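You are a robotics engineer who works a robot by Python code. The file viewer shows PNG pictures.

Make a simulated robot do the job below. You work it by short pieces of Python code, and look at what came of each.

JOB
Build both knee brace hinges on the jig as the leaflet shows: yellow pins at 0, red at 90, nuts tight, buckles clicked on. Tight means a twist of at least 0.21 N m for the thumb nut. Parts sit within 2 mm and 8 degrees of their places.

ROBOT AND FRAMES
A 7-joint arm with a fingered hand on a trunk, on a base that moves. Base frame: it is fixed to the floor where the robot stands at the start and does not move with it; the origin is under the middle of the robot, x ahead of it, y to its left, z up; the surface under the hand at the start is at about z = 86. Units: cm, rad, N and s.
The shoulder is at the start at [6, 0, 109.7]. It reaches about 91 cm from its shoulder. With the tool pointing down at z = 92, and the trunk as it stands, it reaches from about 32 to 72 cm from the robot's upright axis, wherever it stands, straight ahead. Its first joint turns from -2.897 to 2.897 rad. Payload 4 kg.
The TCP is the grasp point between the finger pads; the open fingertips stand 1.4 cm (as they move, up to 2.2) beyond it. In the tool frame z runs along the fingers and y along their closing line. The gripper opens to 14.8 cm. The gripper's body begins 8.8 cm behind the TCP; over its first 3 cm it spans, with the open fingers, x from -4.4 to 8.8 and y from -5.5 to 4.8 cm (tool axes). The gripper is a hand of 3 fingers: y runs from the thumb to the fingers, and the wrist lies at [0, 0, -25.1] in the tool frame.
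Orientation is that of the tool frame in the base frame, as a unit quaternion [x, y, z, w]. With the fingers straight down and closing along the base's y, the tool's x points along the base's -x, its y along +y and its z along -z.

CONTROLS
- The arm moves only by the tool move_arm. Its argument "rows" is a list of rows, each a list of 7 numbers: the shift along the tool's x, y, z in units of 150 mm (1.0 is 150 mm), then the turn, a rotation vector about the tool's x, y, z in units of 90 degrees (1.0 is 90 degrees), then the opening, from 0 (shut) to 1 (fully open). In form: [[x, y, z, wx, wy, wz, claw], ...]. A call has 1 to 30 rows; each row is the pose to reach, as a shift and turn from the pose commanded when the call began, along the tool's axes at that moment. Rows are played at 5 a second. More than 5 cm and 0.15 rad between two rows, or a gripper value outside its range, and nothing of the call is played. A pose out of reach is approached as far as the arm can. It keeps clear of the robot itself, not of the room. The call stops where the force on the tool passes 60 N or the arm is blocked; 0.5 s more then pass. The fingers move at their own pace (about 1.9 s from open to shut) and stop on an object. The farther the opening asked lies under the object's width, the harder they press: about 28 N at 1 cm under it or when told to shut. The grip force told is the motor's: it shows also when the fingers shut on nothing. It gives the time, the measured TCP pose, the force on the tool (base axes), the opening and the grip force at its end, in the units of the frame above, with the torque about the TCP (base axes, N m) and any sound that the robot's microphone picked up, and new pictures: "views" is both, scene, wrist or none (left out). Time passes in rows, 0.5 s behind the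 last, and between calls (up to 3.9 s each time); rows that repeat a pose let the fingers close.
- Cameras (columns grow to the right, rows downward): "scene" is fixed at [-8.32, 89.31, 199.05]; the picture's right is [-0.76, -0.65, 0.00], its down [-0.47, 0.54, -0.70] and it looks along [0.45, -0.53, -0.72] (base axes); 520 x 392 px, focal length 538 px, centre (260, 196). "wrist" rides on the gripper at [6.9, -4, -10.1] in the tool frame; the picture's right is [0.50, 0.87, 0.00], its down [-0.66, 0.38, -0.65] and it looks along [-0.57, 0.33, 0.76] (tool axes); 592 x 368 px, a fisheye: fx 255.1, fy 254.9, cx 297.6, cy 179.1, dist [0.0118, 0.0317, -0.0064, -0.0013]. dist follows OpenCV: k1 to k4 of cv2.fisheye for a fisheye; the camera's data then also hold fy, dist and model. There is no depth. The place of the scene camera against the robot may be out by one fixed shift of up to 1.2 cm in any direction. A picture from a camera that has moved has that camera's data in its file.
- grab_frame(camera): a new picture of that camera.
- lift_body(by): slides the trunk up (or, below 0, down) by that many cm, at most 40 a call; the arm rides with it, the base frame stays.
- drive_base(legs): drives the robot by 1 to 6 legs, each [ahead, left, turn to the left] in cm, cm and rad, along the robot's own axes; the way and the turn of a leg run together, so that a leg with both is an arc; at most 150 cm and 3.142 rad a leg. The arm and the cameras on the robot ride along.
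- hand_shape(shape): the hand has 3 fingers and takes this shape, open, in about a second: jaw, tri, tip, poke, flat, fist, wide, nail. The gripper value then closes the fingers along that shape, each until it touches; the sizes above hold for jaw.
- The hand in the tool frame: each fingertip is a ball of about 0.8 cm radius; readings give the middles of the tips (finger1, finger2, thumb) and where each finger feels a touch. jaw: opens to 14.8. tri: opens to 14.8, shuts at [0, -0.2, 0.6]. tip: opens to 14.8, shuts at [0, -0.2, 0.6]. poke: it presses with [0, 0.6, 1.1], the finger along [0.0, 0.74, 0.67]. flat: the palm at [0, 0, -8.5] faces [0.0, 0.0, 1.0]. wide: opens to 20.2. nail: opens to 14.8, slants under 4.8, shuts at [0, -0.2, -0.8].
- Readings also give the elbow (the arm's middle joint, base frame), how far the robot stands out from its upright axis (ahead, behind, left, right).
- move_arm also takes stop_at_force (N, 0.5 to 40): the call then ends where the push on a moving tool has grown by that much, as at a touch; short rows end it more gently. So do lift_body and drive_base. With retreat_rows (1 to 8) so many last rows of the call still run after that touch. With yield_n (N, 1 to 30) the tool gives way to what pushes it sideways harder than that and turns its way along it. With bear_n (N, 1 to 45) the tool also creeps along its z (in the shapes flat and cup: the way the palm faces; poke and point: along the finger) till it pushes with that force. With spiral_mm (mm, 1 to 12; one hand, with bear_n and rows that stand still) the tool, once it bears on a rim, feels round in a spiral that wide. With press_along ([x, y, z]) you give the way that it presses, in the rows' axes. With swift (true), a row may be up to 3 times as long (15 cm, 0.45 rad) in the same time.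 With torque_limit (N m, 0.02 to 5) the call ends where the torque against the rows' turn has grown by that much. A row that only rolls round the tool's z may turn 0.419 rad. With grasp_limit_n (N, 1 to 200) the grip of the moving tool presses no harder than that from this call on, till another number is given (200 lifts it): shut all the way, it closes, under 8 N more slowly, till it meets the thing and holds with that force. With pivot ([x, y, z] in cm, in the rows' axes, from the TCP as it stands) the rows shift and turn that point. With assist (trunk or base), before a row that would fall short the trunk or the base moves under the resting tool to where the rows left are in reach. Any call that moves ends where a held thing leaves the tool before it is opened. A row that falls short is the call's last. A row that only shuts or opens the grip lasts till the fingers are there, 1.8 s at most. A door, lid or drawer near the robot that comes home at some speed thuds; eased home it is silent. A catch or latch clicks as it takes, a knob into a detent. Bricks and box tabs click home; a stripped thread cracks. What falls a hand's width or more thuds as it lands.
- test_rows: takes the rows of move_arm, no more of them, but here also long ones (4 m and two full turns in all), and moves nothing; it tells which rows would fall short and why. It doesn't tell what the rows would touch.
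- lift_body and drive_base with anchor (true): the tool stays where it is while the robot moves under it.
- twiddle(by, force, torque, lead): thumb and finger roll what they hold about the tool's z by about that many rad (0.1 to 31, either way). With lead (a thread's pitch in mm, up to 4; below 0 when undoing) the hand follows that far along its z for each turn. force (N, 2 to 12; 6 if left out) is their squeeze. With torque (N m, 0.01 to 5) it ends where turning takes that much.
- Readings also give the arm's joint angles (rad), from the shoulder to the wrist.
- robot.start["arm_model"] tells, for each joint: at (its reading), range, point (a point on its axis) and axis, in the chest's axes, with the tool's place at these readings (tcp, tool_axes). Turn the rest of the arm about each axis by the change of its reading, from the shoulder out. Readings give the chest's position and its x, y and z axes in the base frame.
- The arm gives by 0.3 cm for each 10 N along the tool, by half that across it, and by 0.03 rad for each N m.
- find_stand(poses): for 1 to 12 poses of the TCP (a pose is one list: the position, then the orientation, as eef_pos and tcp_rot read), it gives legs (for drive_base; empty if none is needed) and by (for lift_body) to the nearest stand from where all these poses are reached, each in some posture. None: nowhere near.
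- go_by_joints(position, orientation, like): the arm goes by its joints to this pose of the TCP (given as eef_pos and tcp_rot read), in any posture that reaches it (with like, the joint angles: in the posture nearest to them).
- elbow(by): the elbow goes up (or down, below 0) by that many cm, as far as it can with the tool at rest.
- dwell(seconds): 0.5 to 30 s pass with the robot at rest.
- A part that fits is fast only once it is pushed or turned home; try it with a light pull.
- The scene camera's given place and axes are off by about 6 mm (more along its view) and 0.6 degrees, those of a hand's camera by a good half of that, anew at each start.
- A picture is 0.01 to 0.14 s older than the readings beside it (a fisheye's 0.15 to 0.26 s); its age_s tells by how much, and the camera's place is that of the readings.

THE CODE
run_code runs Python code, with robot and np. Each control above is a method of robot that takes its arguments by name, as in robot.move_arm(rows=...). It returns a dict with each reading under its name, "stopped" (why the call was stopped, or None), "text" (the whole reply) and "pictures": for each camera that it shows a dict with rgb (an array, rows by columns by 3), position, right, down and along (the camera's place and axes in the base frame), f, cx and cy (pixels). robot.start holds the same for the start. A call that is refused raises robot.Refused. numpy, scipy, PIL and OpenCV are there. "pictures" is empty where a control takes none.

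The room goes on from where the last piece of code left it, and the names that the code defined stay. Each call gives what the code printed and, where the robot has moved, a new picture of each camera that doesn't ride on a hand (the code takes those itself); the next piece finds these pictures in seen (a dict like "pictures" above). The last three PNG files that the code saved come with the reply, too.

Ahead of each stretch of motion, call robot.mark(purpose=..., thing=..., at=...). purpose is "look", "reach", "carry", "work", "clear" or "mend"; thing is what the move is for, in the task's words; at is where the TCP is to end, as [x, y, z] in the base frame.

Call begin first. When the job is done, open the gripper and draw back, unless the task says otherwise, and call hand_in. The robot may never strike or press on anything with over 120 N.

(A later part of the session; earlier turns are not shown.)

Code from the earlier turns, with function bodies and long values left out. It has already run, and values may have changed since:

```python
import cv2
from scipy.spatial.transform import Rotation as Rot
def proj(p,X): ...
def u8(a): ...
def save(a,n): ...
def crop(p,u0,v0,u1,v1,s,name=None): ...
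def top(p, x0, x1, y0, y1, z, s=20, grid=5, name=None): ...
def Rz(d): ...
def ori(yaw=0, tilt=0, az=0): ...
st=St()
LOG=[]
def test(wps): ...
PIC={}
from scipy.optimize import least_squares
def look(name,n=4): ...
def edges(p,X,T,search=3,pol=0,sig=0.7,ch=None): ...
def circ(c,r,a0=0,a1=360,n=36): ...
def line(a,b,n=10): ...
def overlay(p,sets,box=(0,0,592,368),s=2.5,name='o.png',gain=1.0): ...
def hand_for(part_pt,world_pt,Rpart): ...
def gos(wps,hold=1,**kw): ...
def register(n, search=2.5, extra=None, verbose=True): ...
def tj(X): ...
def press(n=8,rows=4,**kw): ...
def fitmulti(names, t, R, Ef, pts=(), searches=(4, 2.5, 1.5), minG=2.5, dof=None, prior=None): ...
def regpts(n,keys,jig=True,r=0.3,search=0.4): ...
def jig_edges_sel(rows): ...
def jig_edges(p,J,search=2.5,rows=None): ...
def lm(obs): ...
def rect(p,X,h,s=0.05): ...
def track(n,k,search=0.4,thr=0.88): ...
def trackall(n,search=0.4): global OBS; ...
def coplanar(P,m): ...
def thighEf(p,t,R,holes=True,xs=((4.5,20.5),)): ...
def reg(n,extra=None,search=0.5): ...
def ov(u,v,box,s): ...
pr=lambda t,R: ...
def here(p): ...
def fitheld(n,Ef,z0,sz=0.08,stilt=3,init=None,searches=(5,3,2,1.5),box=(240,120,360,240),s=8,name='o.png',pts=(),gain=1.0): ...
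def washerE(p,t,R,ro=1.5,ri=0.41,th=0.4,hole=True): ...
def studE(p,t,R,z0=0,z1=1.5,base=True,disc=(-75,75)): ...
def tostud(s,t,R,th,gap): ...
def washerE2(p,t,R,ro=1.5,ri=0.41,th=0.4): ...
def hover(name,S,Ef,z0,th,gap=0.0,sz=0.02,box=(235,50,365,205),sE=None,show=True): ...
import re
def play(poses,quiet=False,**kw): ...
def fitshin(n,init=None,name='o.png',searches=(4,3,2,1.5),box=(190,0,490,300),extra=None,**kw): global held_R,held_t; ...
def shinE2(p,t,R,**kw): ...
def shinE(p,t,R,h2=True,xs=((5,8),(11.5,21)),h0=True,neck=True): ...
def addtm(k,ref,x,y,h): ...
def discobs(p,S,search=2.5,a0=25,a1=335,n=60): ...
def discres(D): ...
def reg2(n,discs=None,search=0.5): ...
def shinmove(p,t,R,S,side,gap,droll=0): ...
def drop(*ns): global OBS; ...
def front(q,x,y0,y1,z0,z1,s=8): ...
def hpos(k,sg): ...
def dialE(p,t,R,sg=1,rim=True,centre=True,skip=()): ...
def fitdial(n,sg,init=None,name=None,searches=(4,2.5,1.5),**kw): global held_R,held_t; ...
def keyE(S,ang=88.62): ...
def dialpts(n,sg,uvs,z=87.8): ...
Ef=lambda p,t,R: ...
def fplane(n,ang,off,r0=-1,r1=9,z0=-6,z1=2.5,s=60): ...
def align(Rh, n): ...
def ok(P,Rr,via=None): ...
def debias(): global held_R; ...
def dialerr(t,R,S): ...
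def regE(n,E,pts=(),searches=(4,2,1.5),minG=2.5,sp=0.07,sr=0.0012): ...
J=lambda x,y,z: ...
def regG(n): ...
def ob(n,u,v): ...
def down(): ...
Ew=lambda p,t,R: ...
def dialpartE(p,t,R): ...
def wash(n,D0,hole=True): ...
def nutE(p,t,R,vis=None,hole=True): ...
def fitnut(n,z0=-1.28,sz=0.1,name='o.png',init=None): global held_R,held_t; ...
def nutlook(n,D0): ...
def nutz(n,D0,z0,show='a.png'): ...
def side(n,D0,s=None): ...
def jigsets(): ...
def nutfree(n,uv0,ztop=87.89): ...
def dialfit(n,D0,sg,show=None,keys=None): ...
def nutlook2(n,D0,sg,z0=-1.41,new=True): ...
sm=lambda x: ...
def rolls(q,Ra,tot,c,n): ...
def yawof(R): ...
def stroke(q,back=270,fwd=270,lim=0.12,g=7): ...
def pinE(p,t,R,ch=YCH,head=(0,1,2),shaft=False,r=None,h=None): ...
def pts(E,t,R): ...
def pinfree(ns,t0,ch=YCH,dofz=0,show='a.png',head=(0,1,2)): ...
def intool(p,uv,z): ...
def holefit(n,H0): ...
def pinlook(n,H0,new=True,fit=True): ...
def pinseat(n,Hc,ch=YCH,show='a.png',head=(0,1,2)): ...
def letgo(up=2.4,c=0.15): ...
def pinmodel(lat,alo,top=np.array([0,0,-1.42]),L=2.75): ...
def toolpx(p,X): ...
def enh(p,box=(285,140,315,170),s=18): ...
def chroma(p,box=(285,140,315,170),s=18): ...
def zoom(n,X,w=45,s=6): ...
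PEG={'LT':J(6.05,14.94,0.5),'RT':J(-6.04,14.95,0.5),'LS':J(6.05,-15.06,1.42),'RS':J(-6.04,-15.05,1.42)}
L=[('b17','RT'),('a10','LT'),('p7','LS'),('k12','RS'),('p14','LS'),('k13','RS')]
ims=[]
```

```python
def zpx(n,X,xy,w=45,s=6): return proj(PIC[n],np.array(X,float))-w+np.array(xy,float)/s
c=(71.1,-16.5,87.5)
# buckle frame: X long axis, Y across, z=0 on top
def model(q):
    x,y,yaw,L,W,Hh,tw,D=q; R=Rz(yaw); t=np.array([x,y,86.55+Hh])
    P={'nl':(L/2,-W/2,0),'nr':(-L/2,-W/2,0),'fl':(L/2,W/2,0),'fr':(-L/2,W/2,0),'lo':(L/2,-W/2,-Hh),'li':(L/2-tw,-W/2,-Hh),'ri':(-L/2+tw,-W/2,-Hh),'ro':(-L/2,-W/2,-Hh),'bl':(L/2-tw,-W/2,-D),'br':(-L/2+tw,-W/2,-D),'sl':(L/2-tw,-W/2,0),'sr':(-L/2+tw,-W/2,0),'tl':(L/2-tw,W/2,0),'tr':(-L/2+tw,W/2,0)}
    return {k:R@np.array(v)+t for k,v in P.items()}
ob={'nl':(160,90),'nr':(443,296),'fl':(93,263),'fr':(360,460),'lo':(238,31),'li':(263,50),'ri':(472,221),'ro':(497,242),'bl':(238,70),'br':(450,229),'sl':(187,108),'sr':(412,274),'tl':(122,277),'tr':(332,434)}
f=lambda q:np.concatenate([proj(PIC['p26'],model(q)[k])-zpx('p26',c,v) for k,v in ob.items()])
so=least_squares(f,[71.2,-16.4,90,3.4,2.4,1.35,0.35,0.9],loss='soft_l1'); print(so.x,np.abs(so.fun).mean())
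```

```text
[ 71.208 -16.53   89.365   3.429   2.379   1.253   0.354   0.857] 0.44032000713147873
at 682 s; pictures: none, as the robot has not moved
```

```python
BLn,BW,BH,BT,BD=3.42,2.38,1.26,0.35,0.86
LW,LL,LR,LZ=1.05,2.58,0.13,-0.2   # loop centre lines
def buckE(p,t,R,mask=None):
    c=R.T@(p['position']-t); E=[]; l,w=BLn/2,BW/2; sy=np.sign(c[1]); sx=np.sign(c[0])
    E.append(line(np.array([-l+0.15,-sy*w,0]),np.array([l-0.15,-sy*w,0]),12)+(0,0.3))
    E.append(line(np.array([-l+0.15,sy*w,-0.02]),np.array([l-0.15,sy*w,-0.02]),10)+(0,0.6))
    if abs(c[1])>w+2: E.append(line(np.array([-l+0.5,sy*w,-BD]),np.array([l-0.5,sy*w,-BD]),8)+(0,0.6))
    E.append(line(np.array([-sx*l,-0.75,0]),np.array([-sx*l,0.75,0]),6)+(0,0.35))
    E.append(line(np.array([sx*l,-0.75,-0.02]),np.array([sx*l,0.75,-0.02]),6)+(0,0.6))
    def wire(A,B,n):
        A,B=np.array(A,float),np.array(B,float); u=(B-A)/np.linalg.norm(B-A); v=c-(A+B)/2; e=np.cross(u,v); e/=np.linalg.norm(e)
        for s in(1,-1): E.append(line(A+s*LR*e,B+s*LR*e,n)+(0,0.4))
    for s in(1,-1):
        wire((s*LL,-0.75,LZ),(s*LL,0.75,LZ),5)
        for q in(1,-1): wire((s*(l+0.25),q*LW,LZ),(s*(LL-0.25),q*LW,LZ),2)
    if mask is not None:
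        O=[]
        for e in E:
            ok=mask(p,e[0]@R.T+t)
            if ok.sum(): O.append((e[0][ok],e[1][ok])+tuple(e[2:]))
        E=O
    return E
def nofinger(p,X):
    im=p['rgb']; b=cv2.GaussianBlur(((im[...,2]-im[...,0])/(im.sum(2)/3+10)).astype(np.float32),(0,0),0.8)>0.2
    b=cv2.dilate(b.astype(np.uint8),np.ones((5,5),np.uint8)); uv=np.round(proj(p,X)).astype(int); uv=np.clip(uv,0,[591,367]); return b[uv[:,1],uv[:,0]]==0
BE=lambda p,t,R:buckE(p,t,R,nofinger)
def bfit(n,t,R,dof=(1,1,0,0,0,1),show='a.png',searches=(5,3,2,1.5),prior=None,w=85,s=6):
    t,R=fitmulti([n],t,R,BE,searches=searches,dof=dof,prior=prior); p=PIC[n]; uv=proj(p,t).astype(int)
    box=(max(uv[0]-w,0),max(uv[1]-w,0),min(uv[0]+w,592),min(uv[1]+w,368))
    if show: overlay(p,[pts(BE(p,t,R),t,R)],box,s,show,gain=1.3)
    return t,R
t,R=bfit('p26',np.array([71.2,-16.53,87.81]),Rz(89.4),show='b.png',w=50,s=9)
t1,R1=bfit('p26',np.array([66.6,-16.45,87.81]),Rz(89.4),show=None)
robot.mark(purpose='reach',thing='first buckle',at=[67.1,-16.4,86.55])
w1=[(st.p+[-1,-2,2.8],None,0.2,2.5),(np.array([58,15,97.]),ori(-105),0.32,4),(np.array([66,-14,93.5]),ori(-90),None,4),(np.array([67.05,-16.4,89.2]),None,None,2)]
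test(w1)
r=gos(w1,hold=1)
p=look('q1'); t,R=bfit('q1',t1,R1)
```

```text
fit t [ 71.205 -16.457  87.81 ] ypr [89.574  0.     0.   ] med 0.84
fit t [ 66.571 -16.385  87.81 ] ypr [89.186  0.     0.   ] med 1.25
21 every row is in reach
fingertips at the last pose, as now bent (base frame): [[68.0, -14.7, 89.9], [68.1, -18.0, 89.9], [65.2, -16.4, 89.9]]
clock: 686.5 | eef_pos: [66.87, -16.49, 88.99] | tcp_rot: [0.707, 0.708, -0.002, -0.002] | wrist_force: [-0.1, -0.5, 0.0] | wrist_torque: [0.02, 0.01, -0.03] | grip_width: 4.74 | gripper_force: 0.1 | fingertips: [[2.67, 1.48, -0.84], [-2.78, 1.57, -0.8], [-0.05, -3.19, -0.77]] | joint angles: [0.279, 0.951, -0.094, 1.122, 0.086, 1.079, -0.374] | joints allow a turn about the tool's z of: [3.84, -2.967] | robot x, y, heading: [4.7, 2.85, -0.008]
fit t [ 66.806 -16.519  87.81 ] ypr [89.179  0.     0.   ] med 1.14
at 687 s; pictures: scene, b.png, a.png
```

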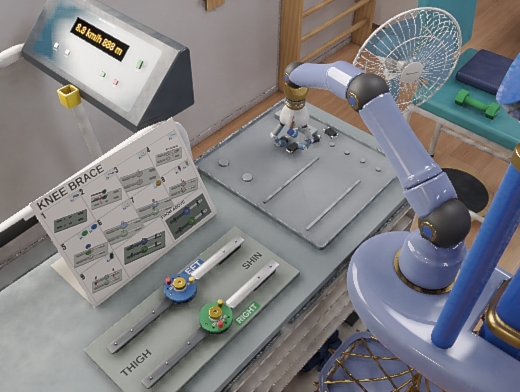

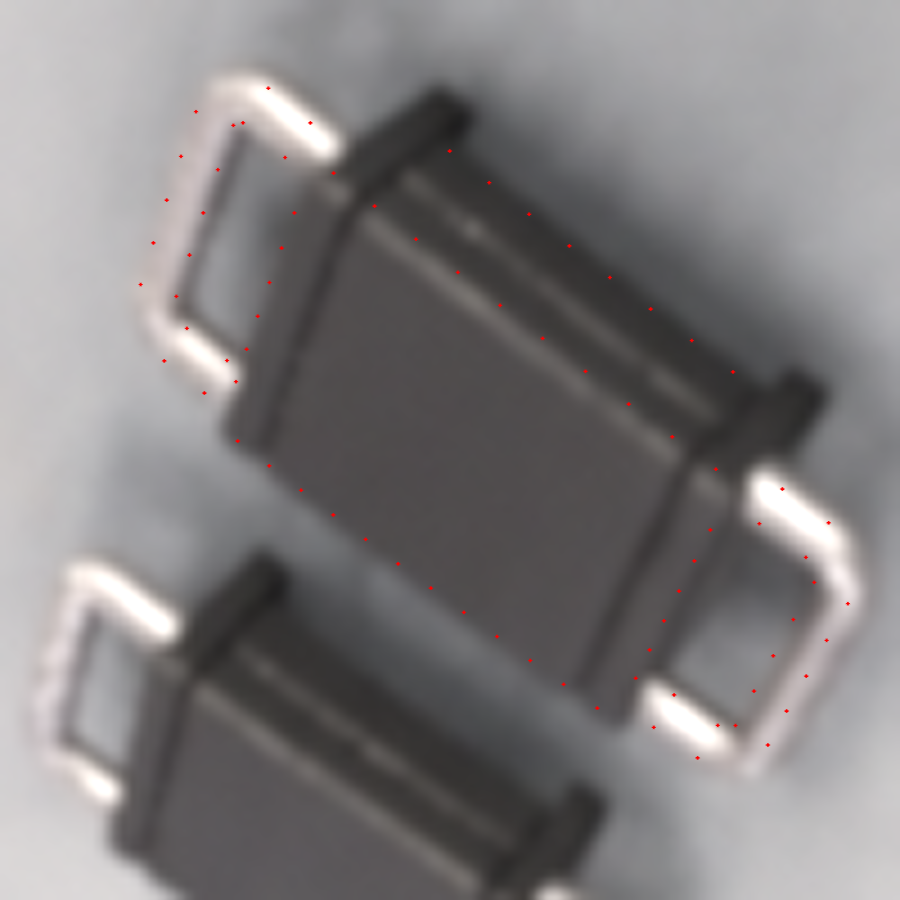

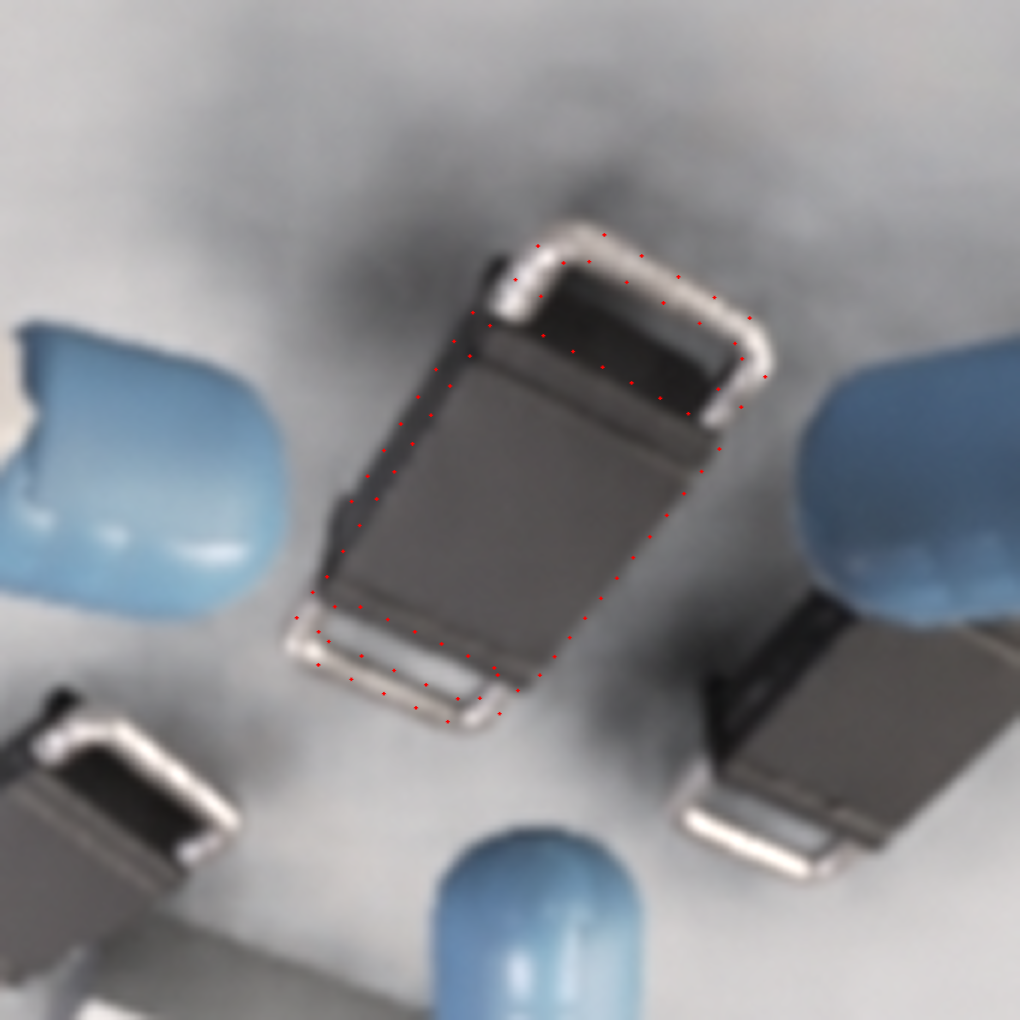

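```python
import io,contextlib
def score(n,t,R):
    with contextlib.redirect_stdout(io.StringIO()): t,R=fitmulti([n],t,R,BE,searches=(2.5,1.5),dof=(1,1,0,0,0,1))
    p=PIC[n]; res=[]
    for e in BE(p,t,R):
        X=e[0]@R.T+t; uv,nn,w=edges(p,X,e[1]@R.T,1.5,0); res+=list(np.where(w>2.5,np.minimum(np.abs(((proj(p,X)-uv)*nn).sum(1)),1.0),1.0))
    return np.mean(res)
cases=[('q1',t,R),('p26',np.array([71.2,-16.46,87.81]),Rz(89.5)),('p26',t1,R1),('p2',np.array([64.25,-23.6,87.81]),Rz(70))]
tt,RR=bfit('p2',cases[3][1],cases[3][2],show=None); cases[3]=('p2',tt,RR)
for it in range(2):
  for name,vals in (('LZ',(-0.2,-0.25,-0.3,-0.35,-0.4)),('LL',(2.5,2.55,2.6,2.65,2.7)),('LW',(0.95,1.0,1.05,1.1)),('BW',(2.3,2.35,2.4)),('BLn',(3.3,3.35,3.4,3.45,3.5)),('LR',(0.11,0.13,0.15))):
    sc=[]
    for v in vals: globals()[name]=v; sc.append(np.mean([score(*c_) for c_ in cases]))
    globals()[name]=vals[int(np.argmin(sc))]; print(name,globals()[name],np.round(sc,3))
t,R=bfit('q1',t,R); print(t-PIC['q1']['P'],PIC['q1']['P'],st.p)
```

```text
fit t [ 64.334 -23.636  87.81 ] ypr [68.69  0.    0.  ] med 0.78
LZ -0.3 [0.647 0.621 0.612 0.615 0.65 ]
LL 2.65 [0.642 0.656 0.594 0.58  0.619]
LW 1.1 [0.632 0.594 0.58  0.572]
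BW 2.4 [0.58  0.57  0.555]
BLn 3.5 [0.621 0.595 0.564 0.542 0.519]
LR 0.11 [0.503 0.519 0.548]
LZ -0.35 [0.578 0.521 0.503 0.498 0.545]
LL 2.65 [0.591 0.609 0.566 0.498 0.559]
LW 1.1 [0.557 0.543 0.514 0.498]
BW 2.4 [0.509 0.501 0.498]
BLn 3.5 [0.604 0.572 0.538 0.523 0.498]
LR 0.11 [0.498 0.531 0.6  ]
fit t [ 66.792 -16.632  87.81 ] ypr [88.965  0.     0.   ] med 0.5
[-0.178 -0.12  -1.274] [ 66.97  -16.512  89.084] [ 67.05 -16.4   89.2 ]
at 687 s; pictures: a.png
```

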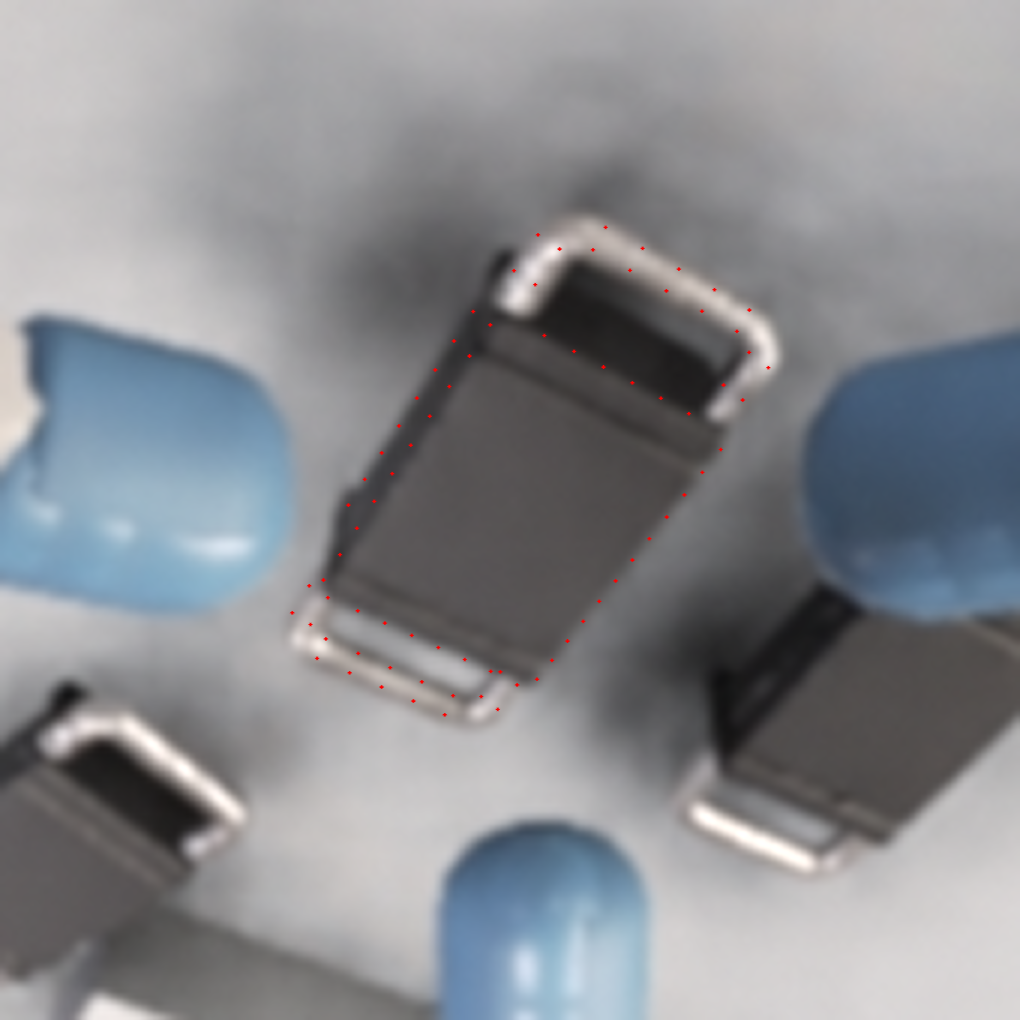

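```python
BH=1.3
tg=st.p+[0.32,-0.1,0]; tg[2]=86.62
r=gos([(tg+[0,0,1.7],ori(-90.7),None),(tg,None,None)],v=0.6,smooth=0.4,hold=0,stop_at_force=2.5)
p=look('q2'); t,R=bfit('q2',t,R,w=100,s=5); print(t-p['P'],p['P'])
```

```text
clock: 688.2 | eef_pos: [67.36, -16.55, 86.71] | tcp_rot: [0.71, 0.704, -0.002, -0.002] | wrist_force: [-0.4, 0.1, 0.0] | wrist_torque: [0.08, 0.03, 0.0] | grip_width: 4.74 | gripper_force: 0.1 | fingertips: [[2.67, 1.48, -0.84], [-2.78, 1.57, -0.8], [-0.05, -3.19, -0.77]] | joint angles: [0.279, 1.004, -0.093, 1.1, 0.089, 1.047, -0.363] | joints allow a turn about the tool's z of: [3.84, -2.967] | robot x, y, heading: [4.7, 2.85, -0.008]
fit t [ 66.824 -16.563  87.81 ] ypr [88.674  0.     0.   ] med 1.3
[-0.638  0.016  1.156] [ 67.462 -16.579  86.654]
at 688 s; pictures: scene, a.png
```

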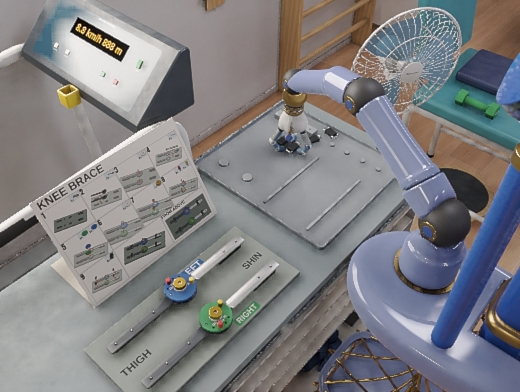

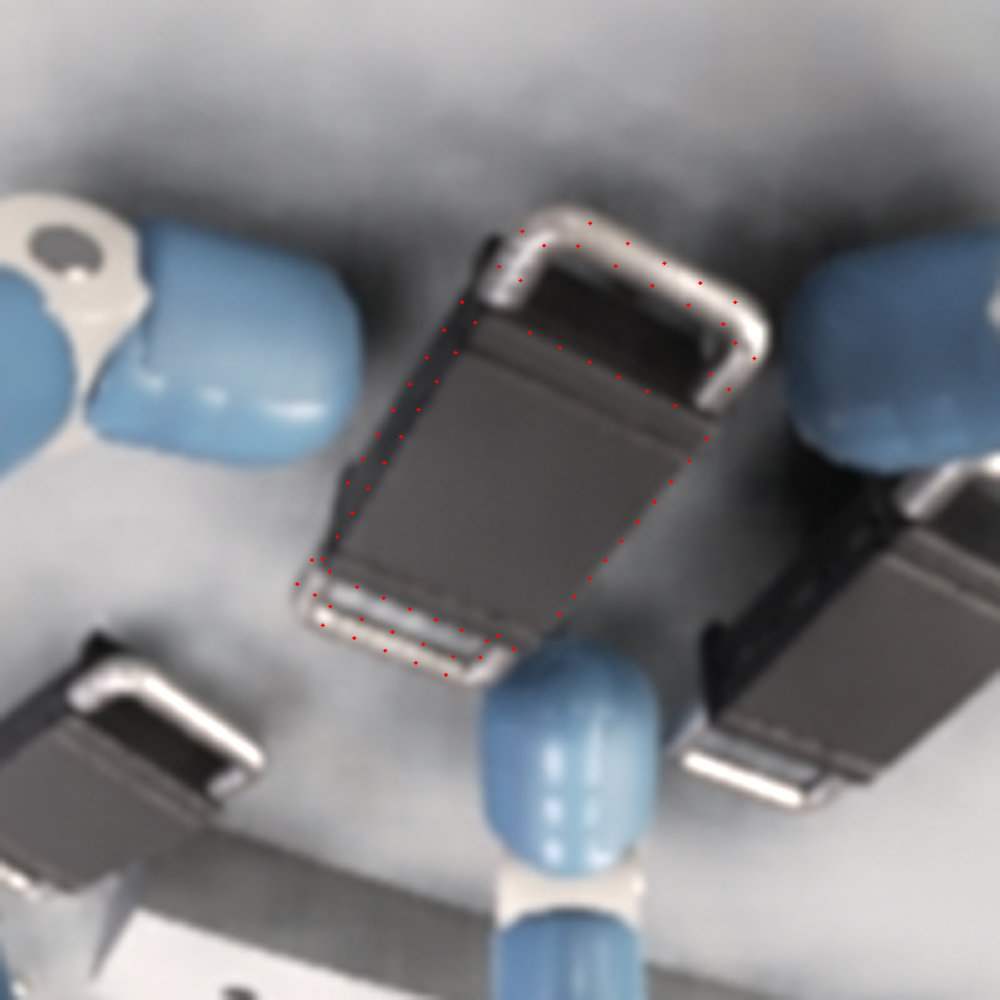

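```python
q=st.p+[0,0,-0.1]
r=play([(q,st.R,0.27)]+[(q,st.R,0)]*8,grasp_limit_n=10)
p=look('q3'); t,R=bfit('q3',t,R,dof=(1,1,1,1,1,1),w=100,s=5,prior=lambda t,R:[(t[2]-87.85)/0.1,R[0,2]/0.03,R[1,2]/0.03]); print(p['R'].T@(t-p['P']),p['P'])
```

```text
clock: 690.8 | eef_pos: [67.41, -16.54, 86.56] | tcp_rot: [0.71, 0.704, -0.002, -0.002] | wrist_force: [-0.6, -0.1, 0.4] | mean force: [-0.01, 0.02, 0.24] | wrist_torque: [0.01, 0.02, 0.02] | grip_width: 3.01 | gripper_force: 6.9 | fingertips: [[1.7, 1.12, -0.85], [-1.82, 1.1, -0.89], [-0.01, -2.35, -0.84]] | touch: [[1.71, 0.55, -0.9], [-1.86, 0.55, -0.84], [-0.02, -1.92, -0.87]] | joint angles: [0.279, 1.005, -0.093, 1.101, 0.089, 1.045, -0.363] | joints allow a turn about the tool's z of: [3.84, -2.967] | robot x, y, heading: [4.7, 2.85, -0.008]
fit t [ 66.861 -16.562  88.053] ypr [87.482 -1.836 -2.487] med 0.58
[ 0.021 -0.588 -1.504] [ 67.439 -16.588  86.545]
at 691 s; pictures: scene, a.png
```

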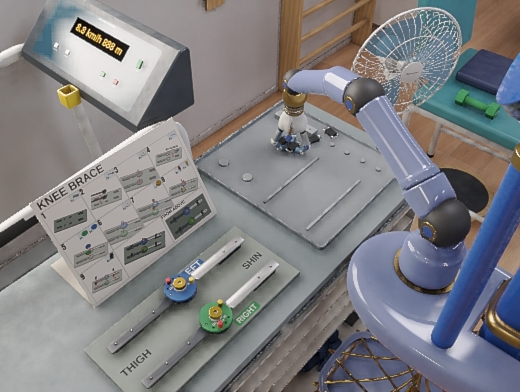

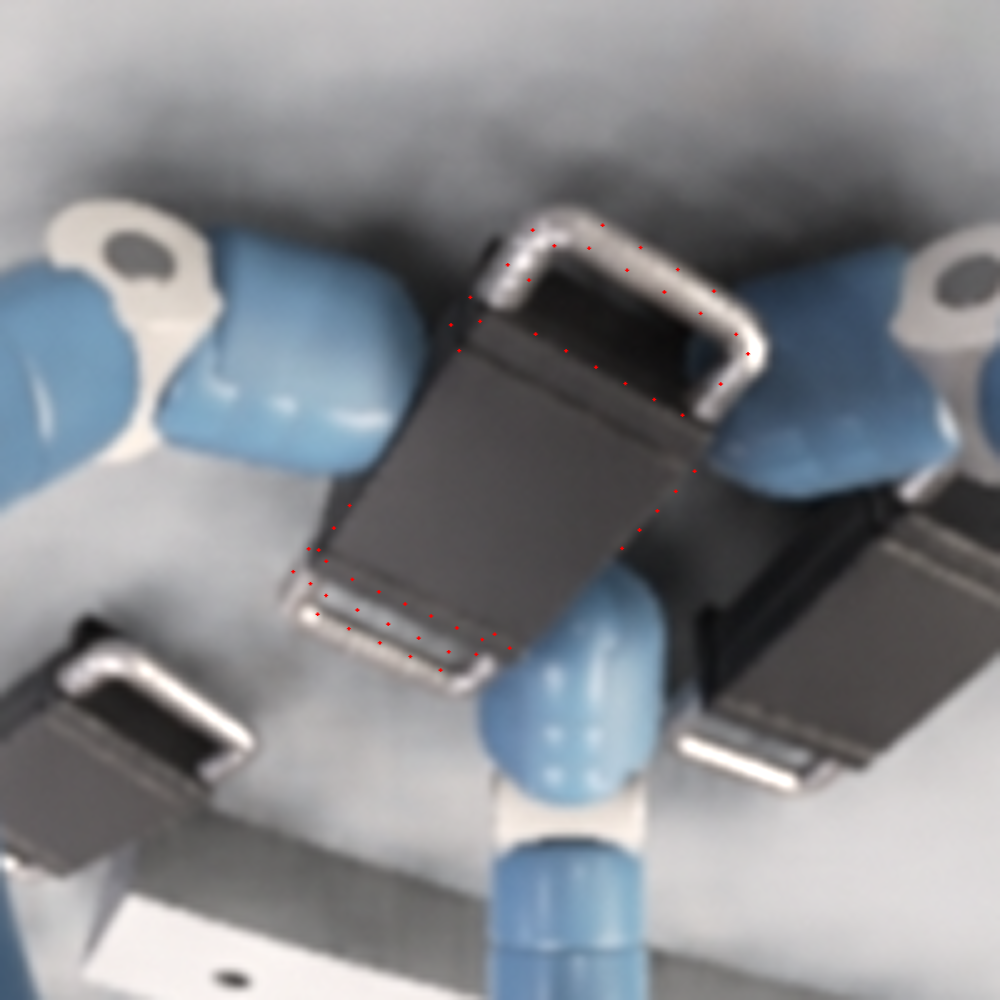

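```python
def gz(n,box,s,g=0.6): return np.clip(255*(np.clip(crop(PIC[n],*box,s),0,255)/230)**g,0,255)
save(gz('q1',(250,95,350,200),10),'a.png'); save(gz('q3',(235,115,350,230),9),'b.png')
```

```text
at 691 s; pictures: a.png, b.png
```

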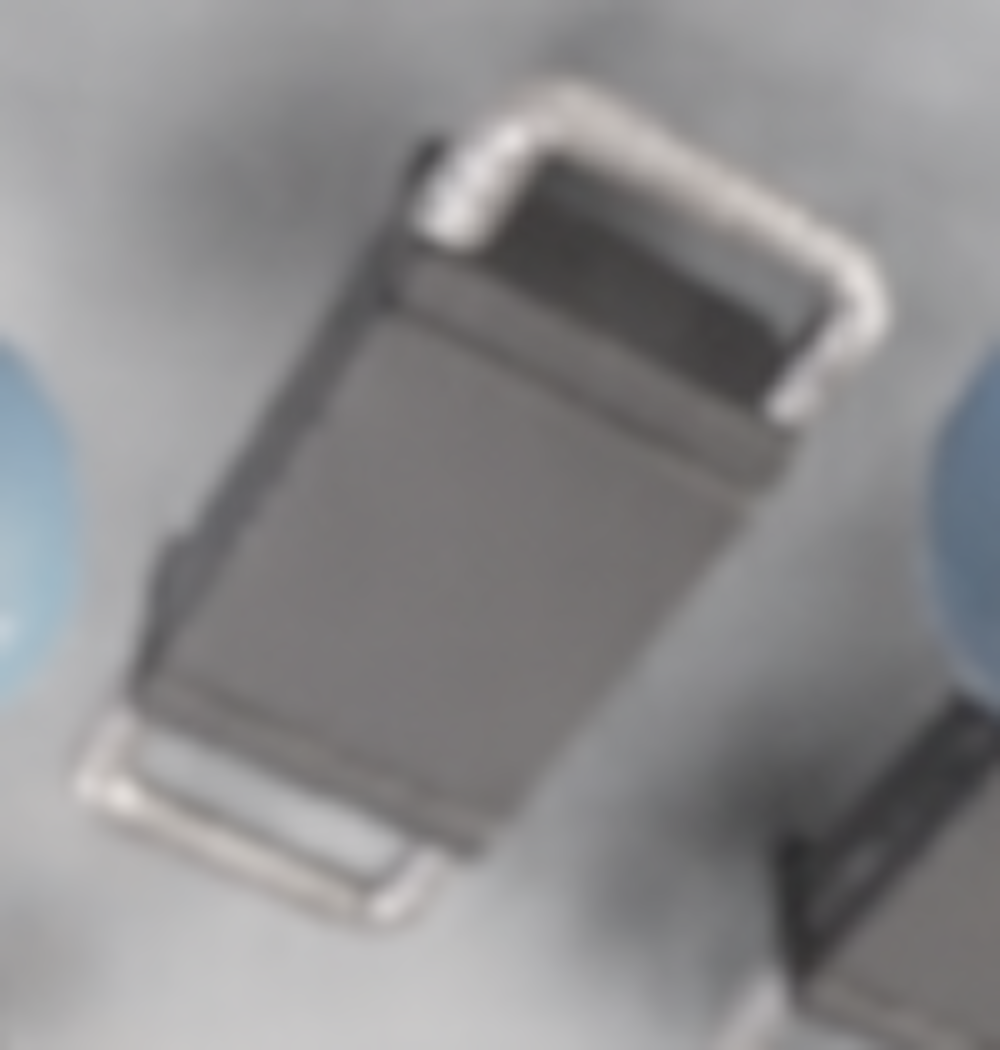

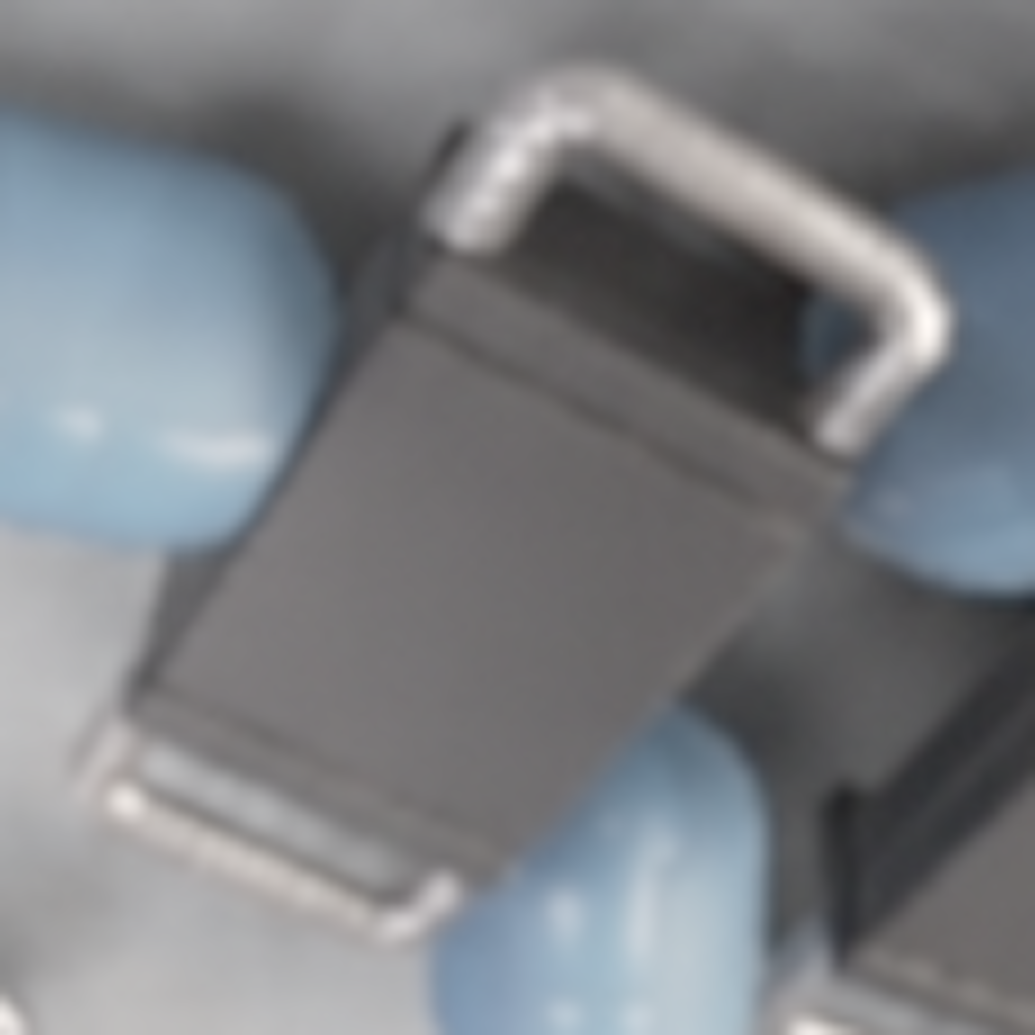

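```python
def bp(D):
    L,W,Hh,tw,ll,lw,lz=D; l,w=L/2,W/2
    return {'A':(l,w,0),'B':(l,-w,0),'C':(-l,w,0),'D':(-l,-w,0),'a':(l-tw,w,0),'b':(l-tw,-w,0),'c':(-l+tw,w,0),'d':(-l+tw,-w,0),'Ab':(l,w,-Hh),'cb':(-l+tw,w,-Hh),'Bb':(l,-w,-Hh),'bb':(l-tw,-w,-Hh),'db':(-l+tw,-w,-Hh),'Db':(-l,-w,-Hh),'LA':(ll,lw,lz),'LB':(ll,-lw,lz),'LC':(-ll,lw,lz),'LD':(-ll,-lw,lz)}
cv_=lambda d,u0,v0,s:{k:(np.array(v)+0.5)/s-0.5+[u0,v0] for k,v in d.items()}
O={'q1':cv_({'A':(412,243),'B':(803,432),'C':(133,712),'D':(480,865),'a':(385,305),'b':(765,498),'c':(160,672),'d':(500,828),'Ab':(432,135),'cb':(175,538),'LA':(550,110),'LB':(868,295),'LC':(98,785),'LD':(392,912)},250,95,10),
'q3':cv_({'A':(440,250),'B':(858,468),'C':(130,712),'D':(487,892),'a':(402,318),'b':(815,538),'c':(158,680),'d':(510,855),'Ab':(462,120),'LA':(572,100),'LB':(925,300),'LC':(100,790),'LD':(402,925)},235,115,9),
'p26':{k2:zpx('p26',(71.1,-16.5,87.5),ob[k1]) for k1,k2 in dict(nl='B',nr='D',fl='A',fr='C',lo='Bb',li='bb',ri='db',ro='Db',sl='b',sr='d',tl='a',tr='c').items()}}
def f(x):
    D=x[:7]; P=bp(D); o=[]
    for i,n in enumerate(O):
        q=x[7+4*i:11+4*i]; R=Rz(q[3]); t=np.array([q[0],q[1],86.55+D[2]+q[2]])
        for k,uv in O[n].items(): o+=list((proj(PIC[n],R@np.array(P[k])+t)-uv)/(1.0 if k[0]=='L' else 0.5))
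        o.append(q[2]/0.08)
    return np.array(o)
so=least_squares(f,[3.5,2.4,1.3,0.35,2.65,1.1,-0.3,66.8,-16.6,0,89,66.8,-16.6,0,89,71.2,-16.5,0,89],loss='soft_l1'); print(np.round(so.x,3),np.abs(so.fun).mean())
q=so.x[11:15]; t=np.array([q[0],q[1],86.55+so.x[2]+q[2]]); p=PIC['q3']; print(p['R'].T@(t-p['P']))
```

```text
[  3.485   2.336   1.304   0.372   2.596   1.008  -0.282  66.805 -16.608  -0.014  89.919  66.824 -16.569   0.249  87.455  71.187 -16.528  -0.056  88.869] 0.9484172203772704
[ 0.014 -0.625 -1.554]
at 691 s; pictures: none, as the robot has not moved
```

```python
ims=[np.clip(255*(top(PIC[n],63,74,-21,-12.5,87.85,s=45,grid=1)/230.)**0.65,0,255) for n in ('q1','q2','q3')]
save(np.hstack(ims),'a.png')
for n in ('q1','q2','q3'): print(PIC[n]['position']-PIC[n]['P'],PIC[n]['P'],PIC[n].get('age_s'))
```

```text
[-4.054  6.984 10.386] [ 66.97  -16.512  89.084] 0.17
[-3.993  7.031 10.378] [ 67.462 -16.579  86.654] 0.162
[-3.996  7.027 10.379] [ 67.439 -16.588  86.545] 0.189
at 691 s; pictures: a.png
```

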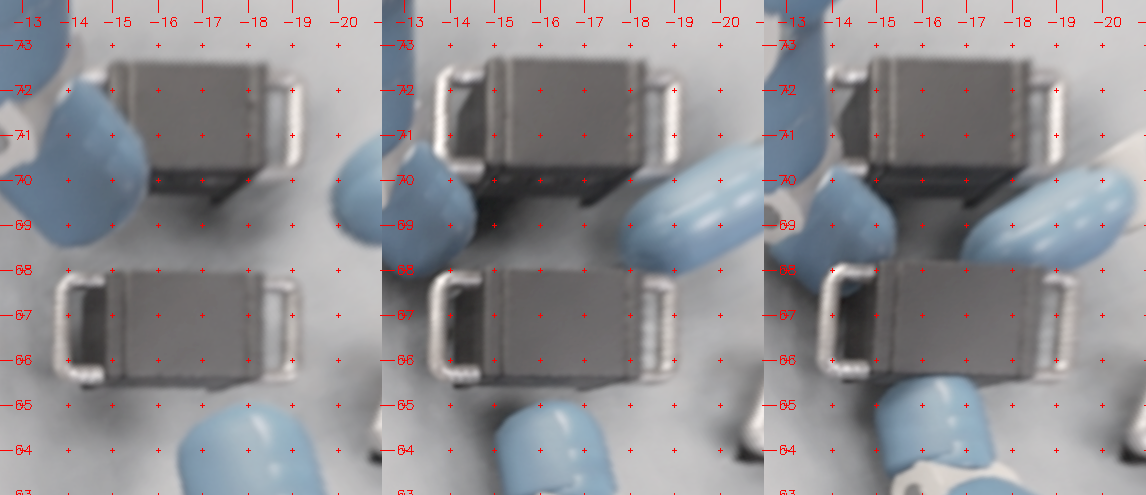

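```python
BLn,BW,BH,BT,LL,LW,LZ,LR=3.48,2.36,1.3,0.37,2.6,1.02,-0.28,0.14
robot.mark(purpose='mend',thing='first buckle',at=[67.4,-16.55,86.85])
q=st.p.copy(); q2=q+[0,0,0.3]
r=play([(q,st.R,0.25),(q,st.R,0.28),(q,st.R,0.28),(q2,st.R,0.28),(q2,st.R,0.28)])
p=look('q4'); t,R=bfit('q4',np.array([66.82,-16.58,87.85]),Rz(88),w=100,s=5,show='b.png'); print(p['R'].T@(t-p['P']),p['P'])
```

```text
clock: 692.8 | eef_pos: [67.54, -16.52, 86.81] | tcp_rot: [0.71, 0.704, -0.002, -0.002] | wrist_force: [0.0, 0.3, -0.7] | wrist_torque: [-0.02, -0.02, 0.01] | grip_width: 4.09 | gripper_force: 0.1 | fingertips: [[2.51, 1.44, -0.82], [-2.52, 1.43, -0.85], [0.01, -2.9, -0.81]] | joint angles: [0.279, 1.0, -0.093, 1.101, 0.087, 1.049, -0.365] | joints allow a turn about the tool's z of: [3.84, -2.967] | robot x, y, heading: [4.7, 2.85, -0.008]
fit t [ 66.969 -16.533  87.85 ] ypr [84.757  0.     0.   ] med 1.33
[ 0.025 -0.52  -1.037] [ 67.482 -16.563  86.809]
at 693 s; pictures: scene, b.png
```

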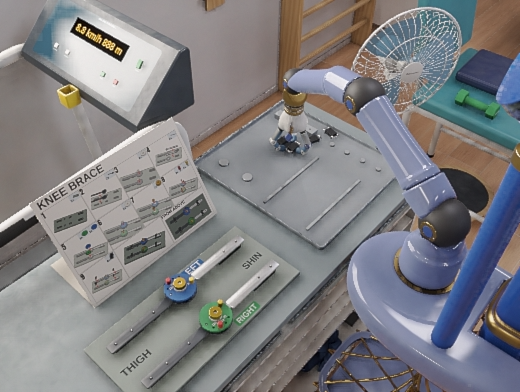

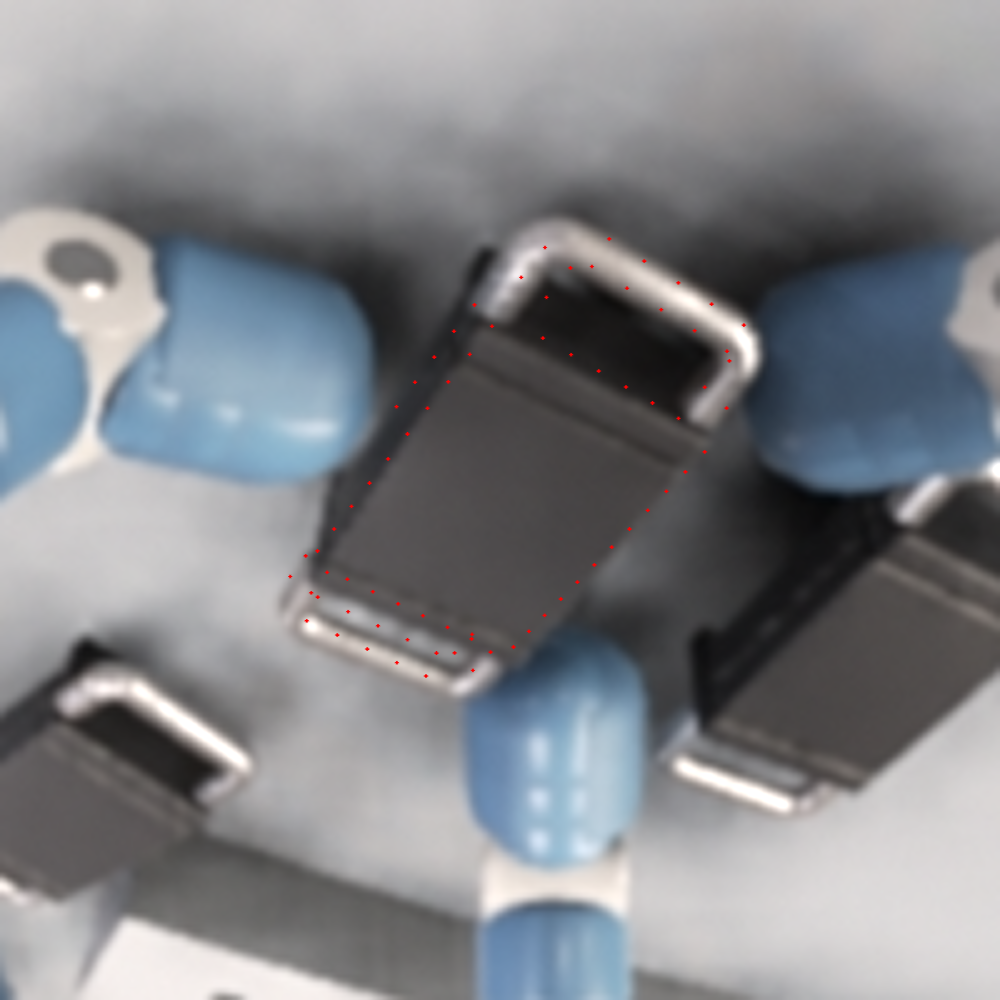

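```python
ims=[np.clip(255*(top(PIC[n],63,74,-21,-12.5,87.85,s=45,grid=1)/230.)**0.65,0,255) for n in ('q2','q3','q4')]
save(np.hstack(ims),'a.png'); save(gz('q4',(235,115,350,230),9),'b.png'); print(st.r['text'])
```

```text
clock: 692.8
eef_pos: [67.54, -16.52, 86.81]
tcp_rot: [0.71, 0.704, -0.002, -0.002]
wrist_force: [0.0, 0.3, -0.7]
wrist_torque: [-0.02, -0.02, 0.01]
grip_width: 4.09
gripper_force: 0.1
shape: nail
fingertips: [[2.51, 1.44, -0.82], [-2.52, 1.43, -0.85], [0.01, -2.9, -0.81]]
joint angles: [0.279, 1.0, -0.093, 1.101, 0.087, 1.049, -0.365]
elbow: [39.8, -5.99, 124.93]
joints allow a turn about the tool's z of: [3.84, -2.967]
trunk travel left (down, up): [-53.3, 5.7]
robot x, y, heading: [4.7, 2.85, -0.008]
stands out: [68.1, 33.1, 33.7, 30.1]
chest position: [4.78, 2.57, 109.93]
chest axes: [[1.0, 0.0007, -0.0002], [-0.0007, 1.0, -0.0001], [0.0002, 0.0001, 1.0]]
at 693 s; pictures: a.png, b.png
```

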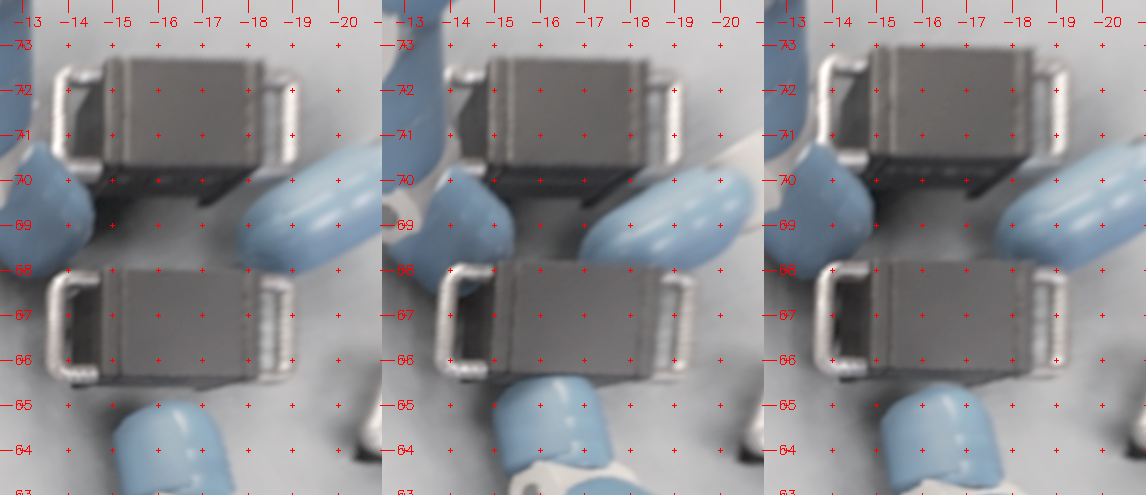

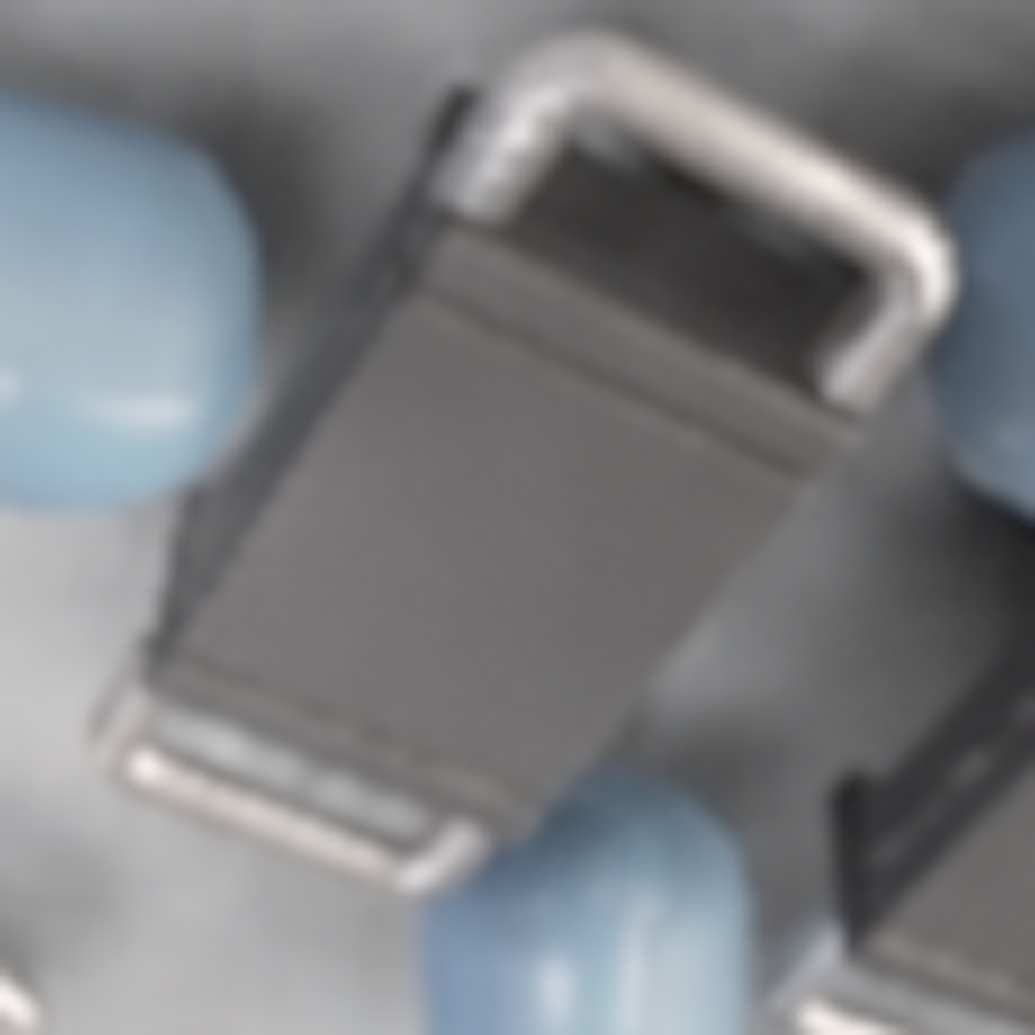

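```python
def bfit2(n,t,R,dof=(1,1,1,0,0,1),prior=None):
    best=None; p=PIC[n]
    def sc(t,R):
        res=[]
        for e in BE(p,t,R):
            X=e[0]@R.T+t; uv,nn,w=edges(p,X,e[1]@R.T,1.5,0); res+=list(np.where(w>2.5,np.minimum(np.abs(((proj(p,X)-uv)*nn).sum(1)),1.0),1.0))
        return np.mean(res)
    for dx in(-0.15,0,0.15):
        for dy in(-0.15,0,0.15):
            with contextlib.redirect_stdout(io.StringIO()): t2,R2=fitmulti([n],t+[dx,dy,0],R,BE,searches=(2.5,2,1.5),dof=dof,prior=prior)
            s=sc(t2,R2)
            if best is None or s<best[0]: best=(s,t2,R2)
    print(n,'t',best[1],'ypr',Rot.from_matrix(best[2]).as_euler('ZYX',degrees=True),'score %.2f'%best[0]); return best[1],best[2]
for n in ('q1','q2','q3','q4'):
    t,R=bfit2(n,np.array([66.85,-16.6,87.9]),Rz(89)); t2,R2=bfit2(n,np.array([71.5,-16.6,87.9]),Rz(89))
p=PIC['q4']; overlay(p,[pts(BE(p,t,R),t,R),pts(BE(p,t2,R2),t2,R2)],(230,100,420,260),6,'a.png',gain=1.3)
```

```text
q1 t [ 66.703 -16.492  88.054] ypr [88.849  0.     0.   ] score 0.53
q1 t [ 71.517 -16.753  87.778] ypr [89.529  0.     0.   ] score 0.44
q2 t [ 66.708 -16.336  88.108] ypr [90.167  0.     0.   ] score 0.60
q2 t [ 71.404 -16.496  87.986] ypr [89.669  0.     0.   ] score 0.53
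q3 t [ 66.759 -16.403  88.36 ] ypr [87.632  0.     0.   ] score 0.58
q3 t [ 71.516 -16.263  87.875] ypr [89.272  0.     0.   ] score 0.50
q4 t [ 66.764 -16.319  88.338] ypr [87.367  0.     0.   ] score 0.61
q4 t [ 71.465 -16.436  88.177] ypr [89.453  0.     0.   ] score 0.49
at 693 s; pictures: a.png
```

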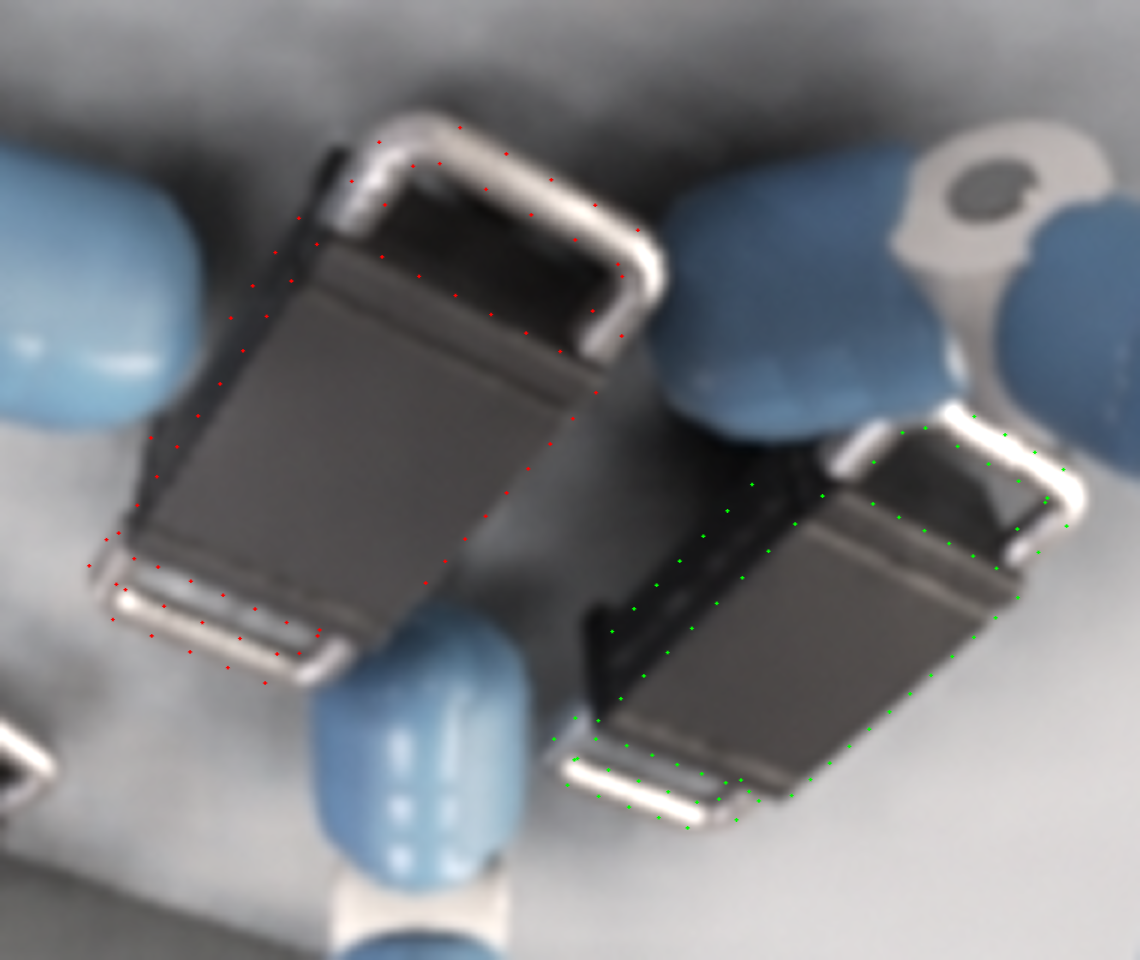

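```python
BLn,BW,BT,LL,LW,LR=3.55,2.4,0.38,2.66,1.05,0.14
q=st.p.copy()
r=play([(q,st.R,0.24)]+[(q,st.R,0)]*8,grasp_limit_n=7)
p=look('q5')
for n in ('q4','q5'):
    t,R=bfit2(n,np.array([66.85,-16.5,87.95]),Rz(88)); t2,R2=bfit2(n,np.array([71.5,-16.6,87.9]),Rz(89))
save(np.hstack([gz('q4',(225,105,360,240),5),gz('q5',(225,105,360,240),5)]),'a.png')
```

```text
clock: 695.3 | eef_pos: [67.53, -16.53, 86.8] | tcp_rot: [0.71, 0.704, -0.002, -0.002] | wrist_force: [0.4, 0.1, 0.4] | mean force: [0.21, 0.16, -0.2] | wrist_torque: [-0.01, 0.03, 0.02] | grip_width: 3.1 | gripper_force: 7.4 | fingertips: [[1.79, 1.27, -0.83], [-1.85, 1.12, -0.86], [0.04, -2.48, -0.84]] | touch: [[1.73, 0.54, -0.48], [-1.8, 0.65, -0.95], [-0.01, -1.86, -0.78]] | joint angles: [0.279, 1.0, -0.093, 1.101, 0.087, 1.049, -0.365] | joints allow a turn about the tool's z of: [3.84, -2.967] | robot x, y, heading: [4.7, 2.85, -0.008]
q4 t [ 66.833 -16.467  88.138] ypr [87.536  0.     0.   ] score 0.59
q4 t [ 71.627 -16.57   87.999] ypr [89.272  0.     0.   ] score 0.47
q5 t [ 66.956 -16.442  88.063] ypr [90.538  0.     0.   ] score 0.56
q5 t [ 71.607 -16.627  87.861] ypr [89.317  0.     0.   ] score 0.42
at 695 s; pictures: scene, a.png
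```

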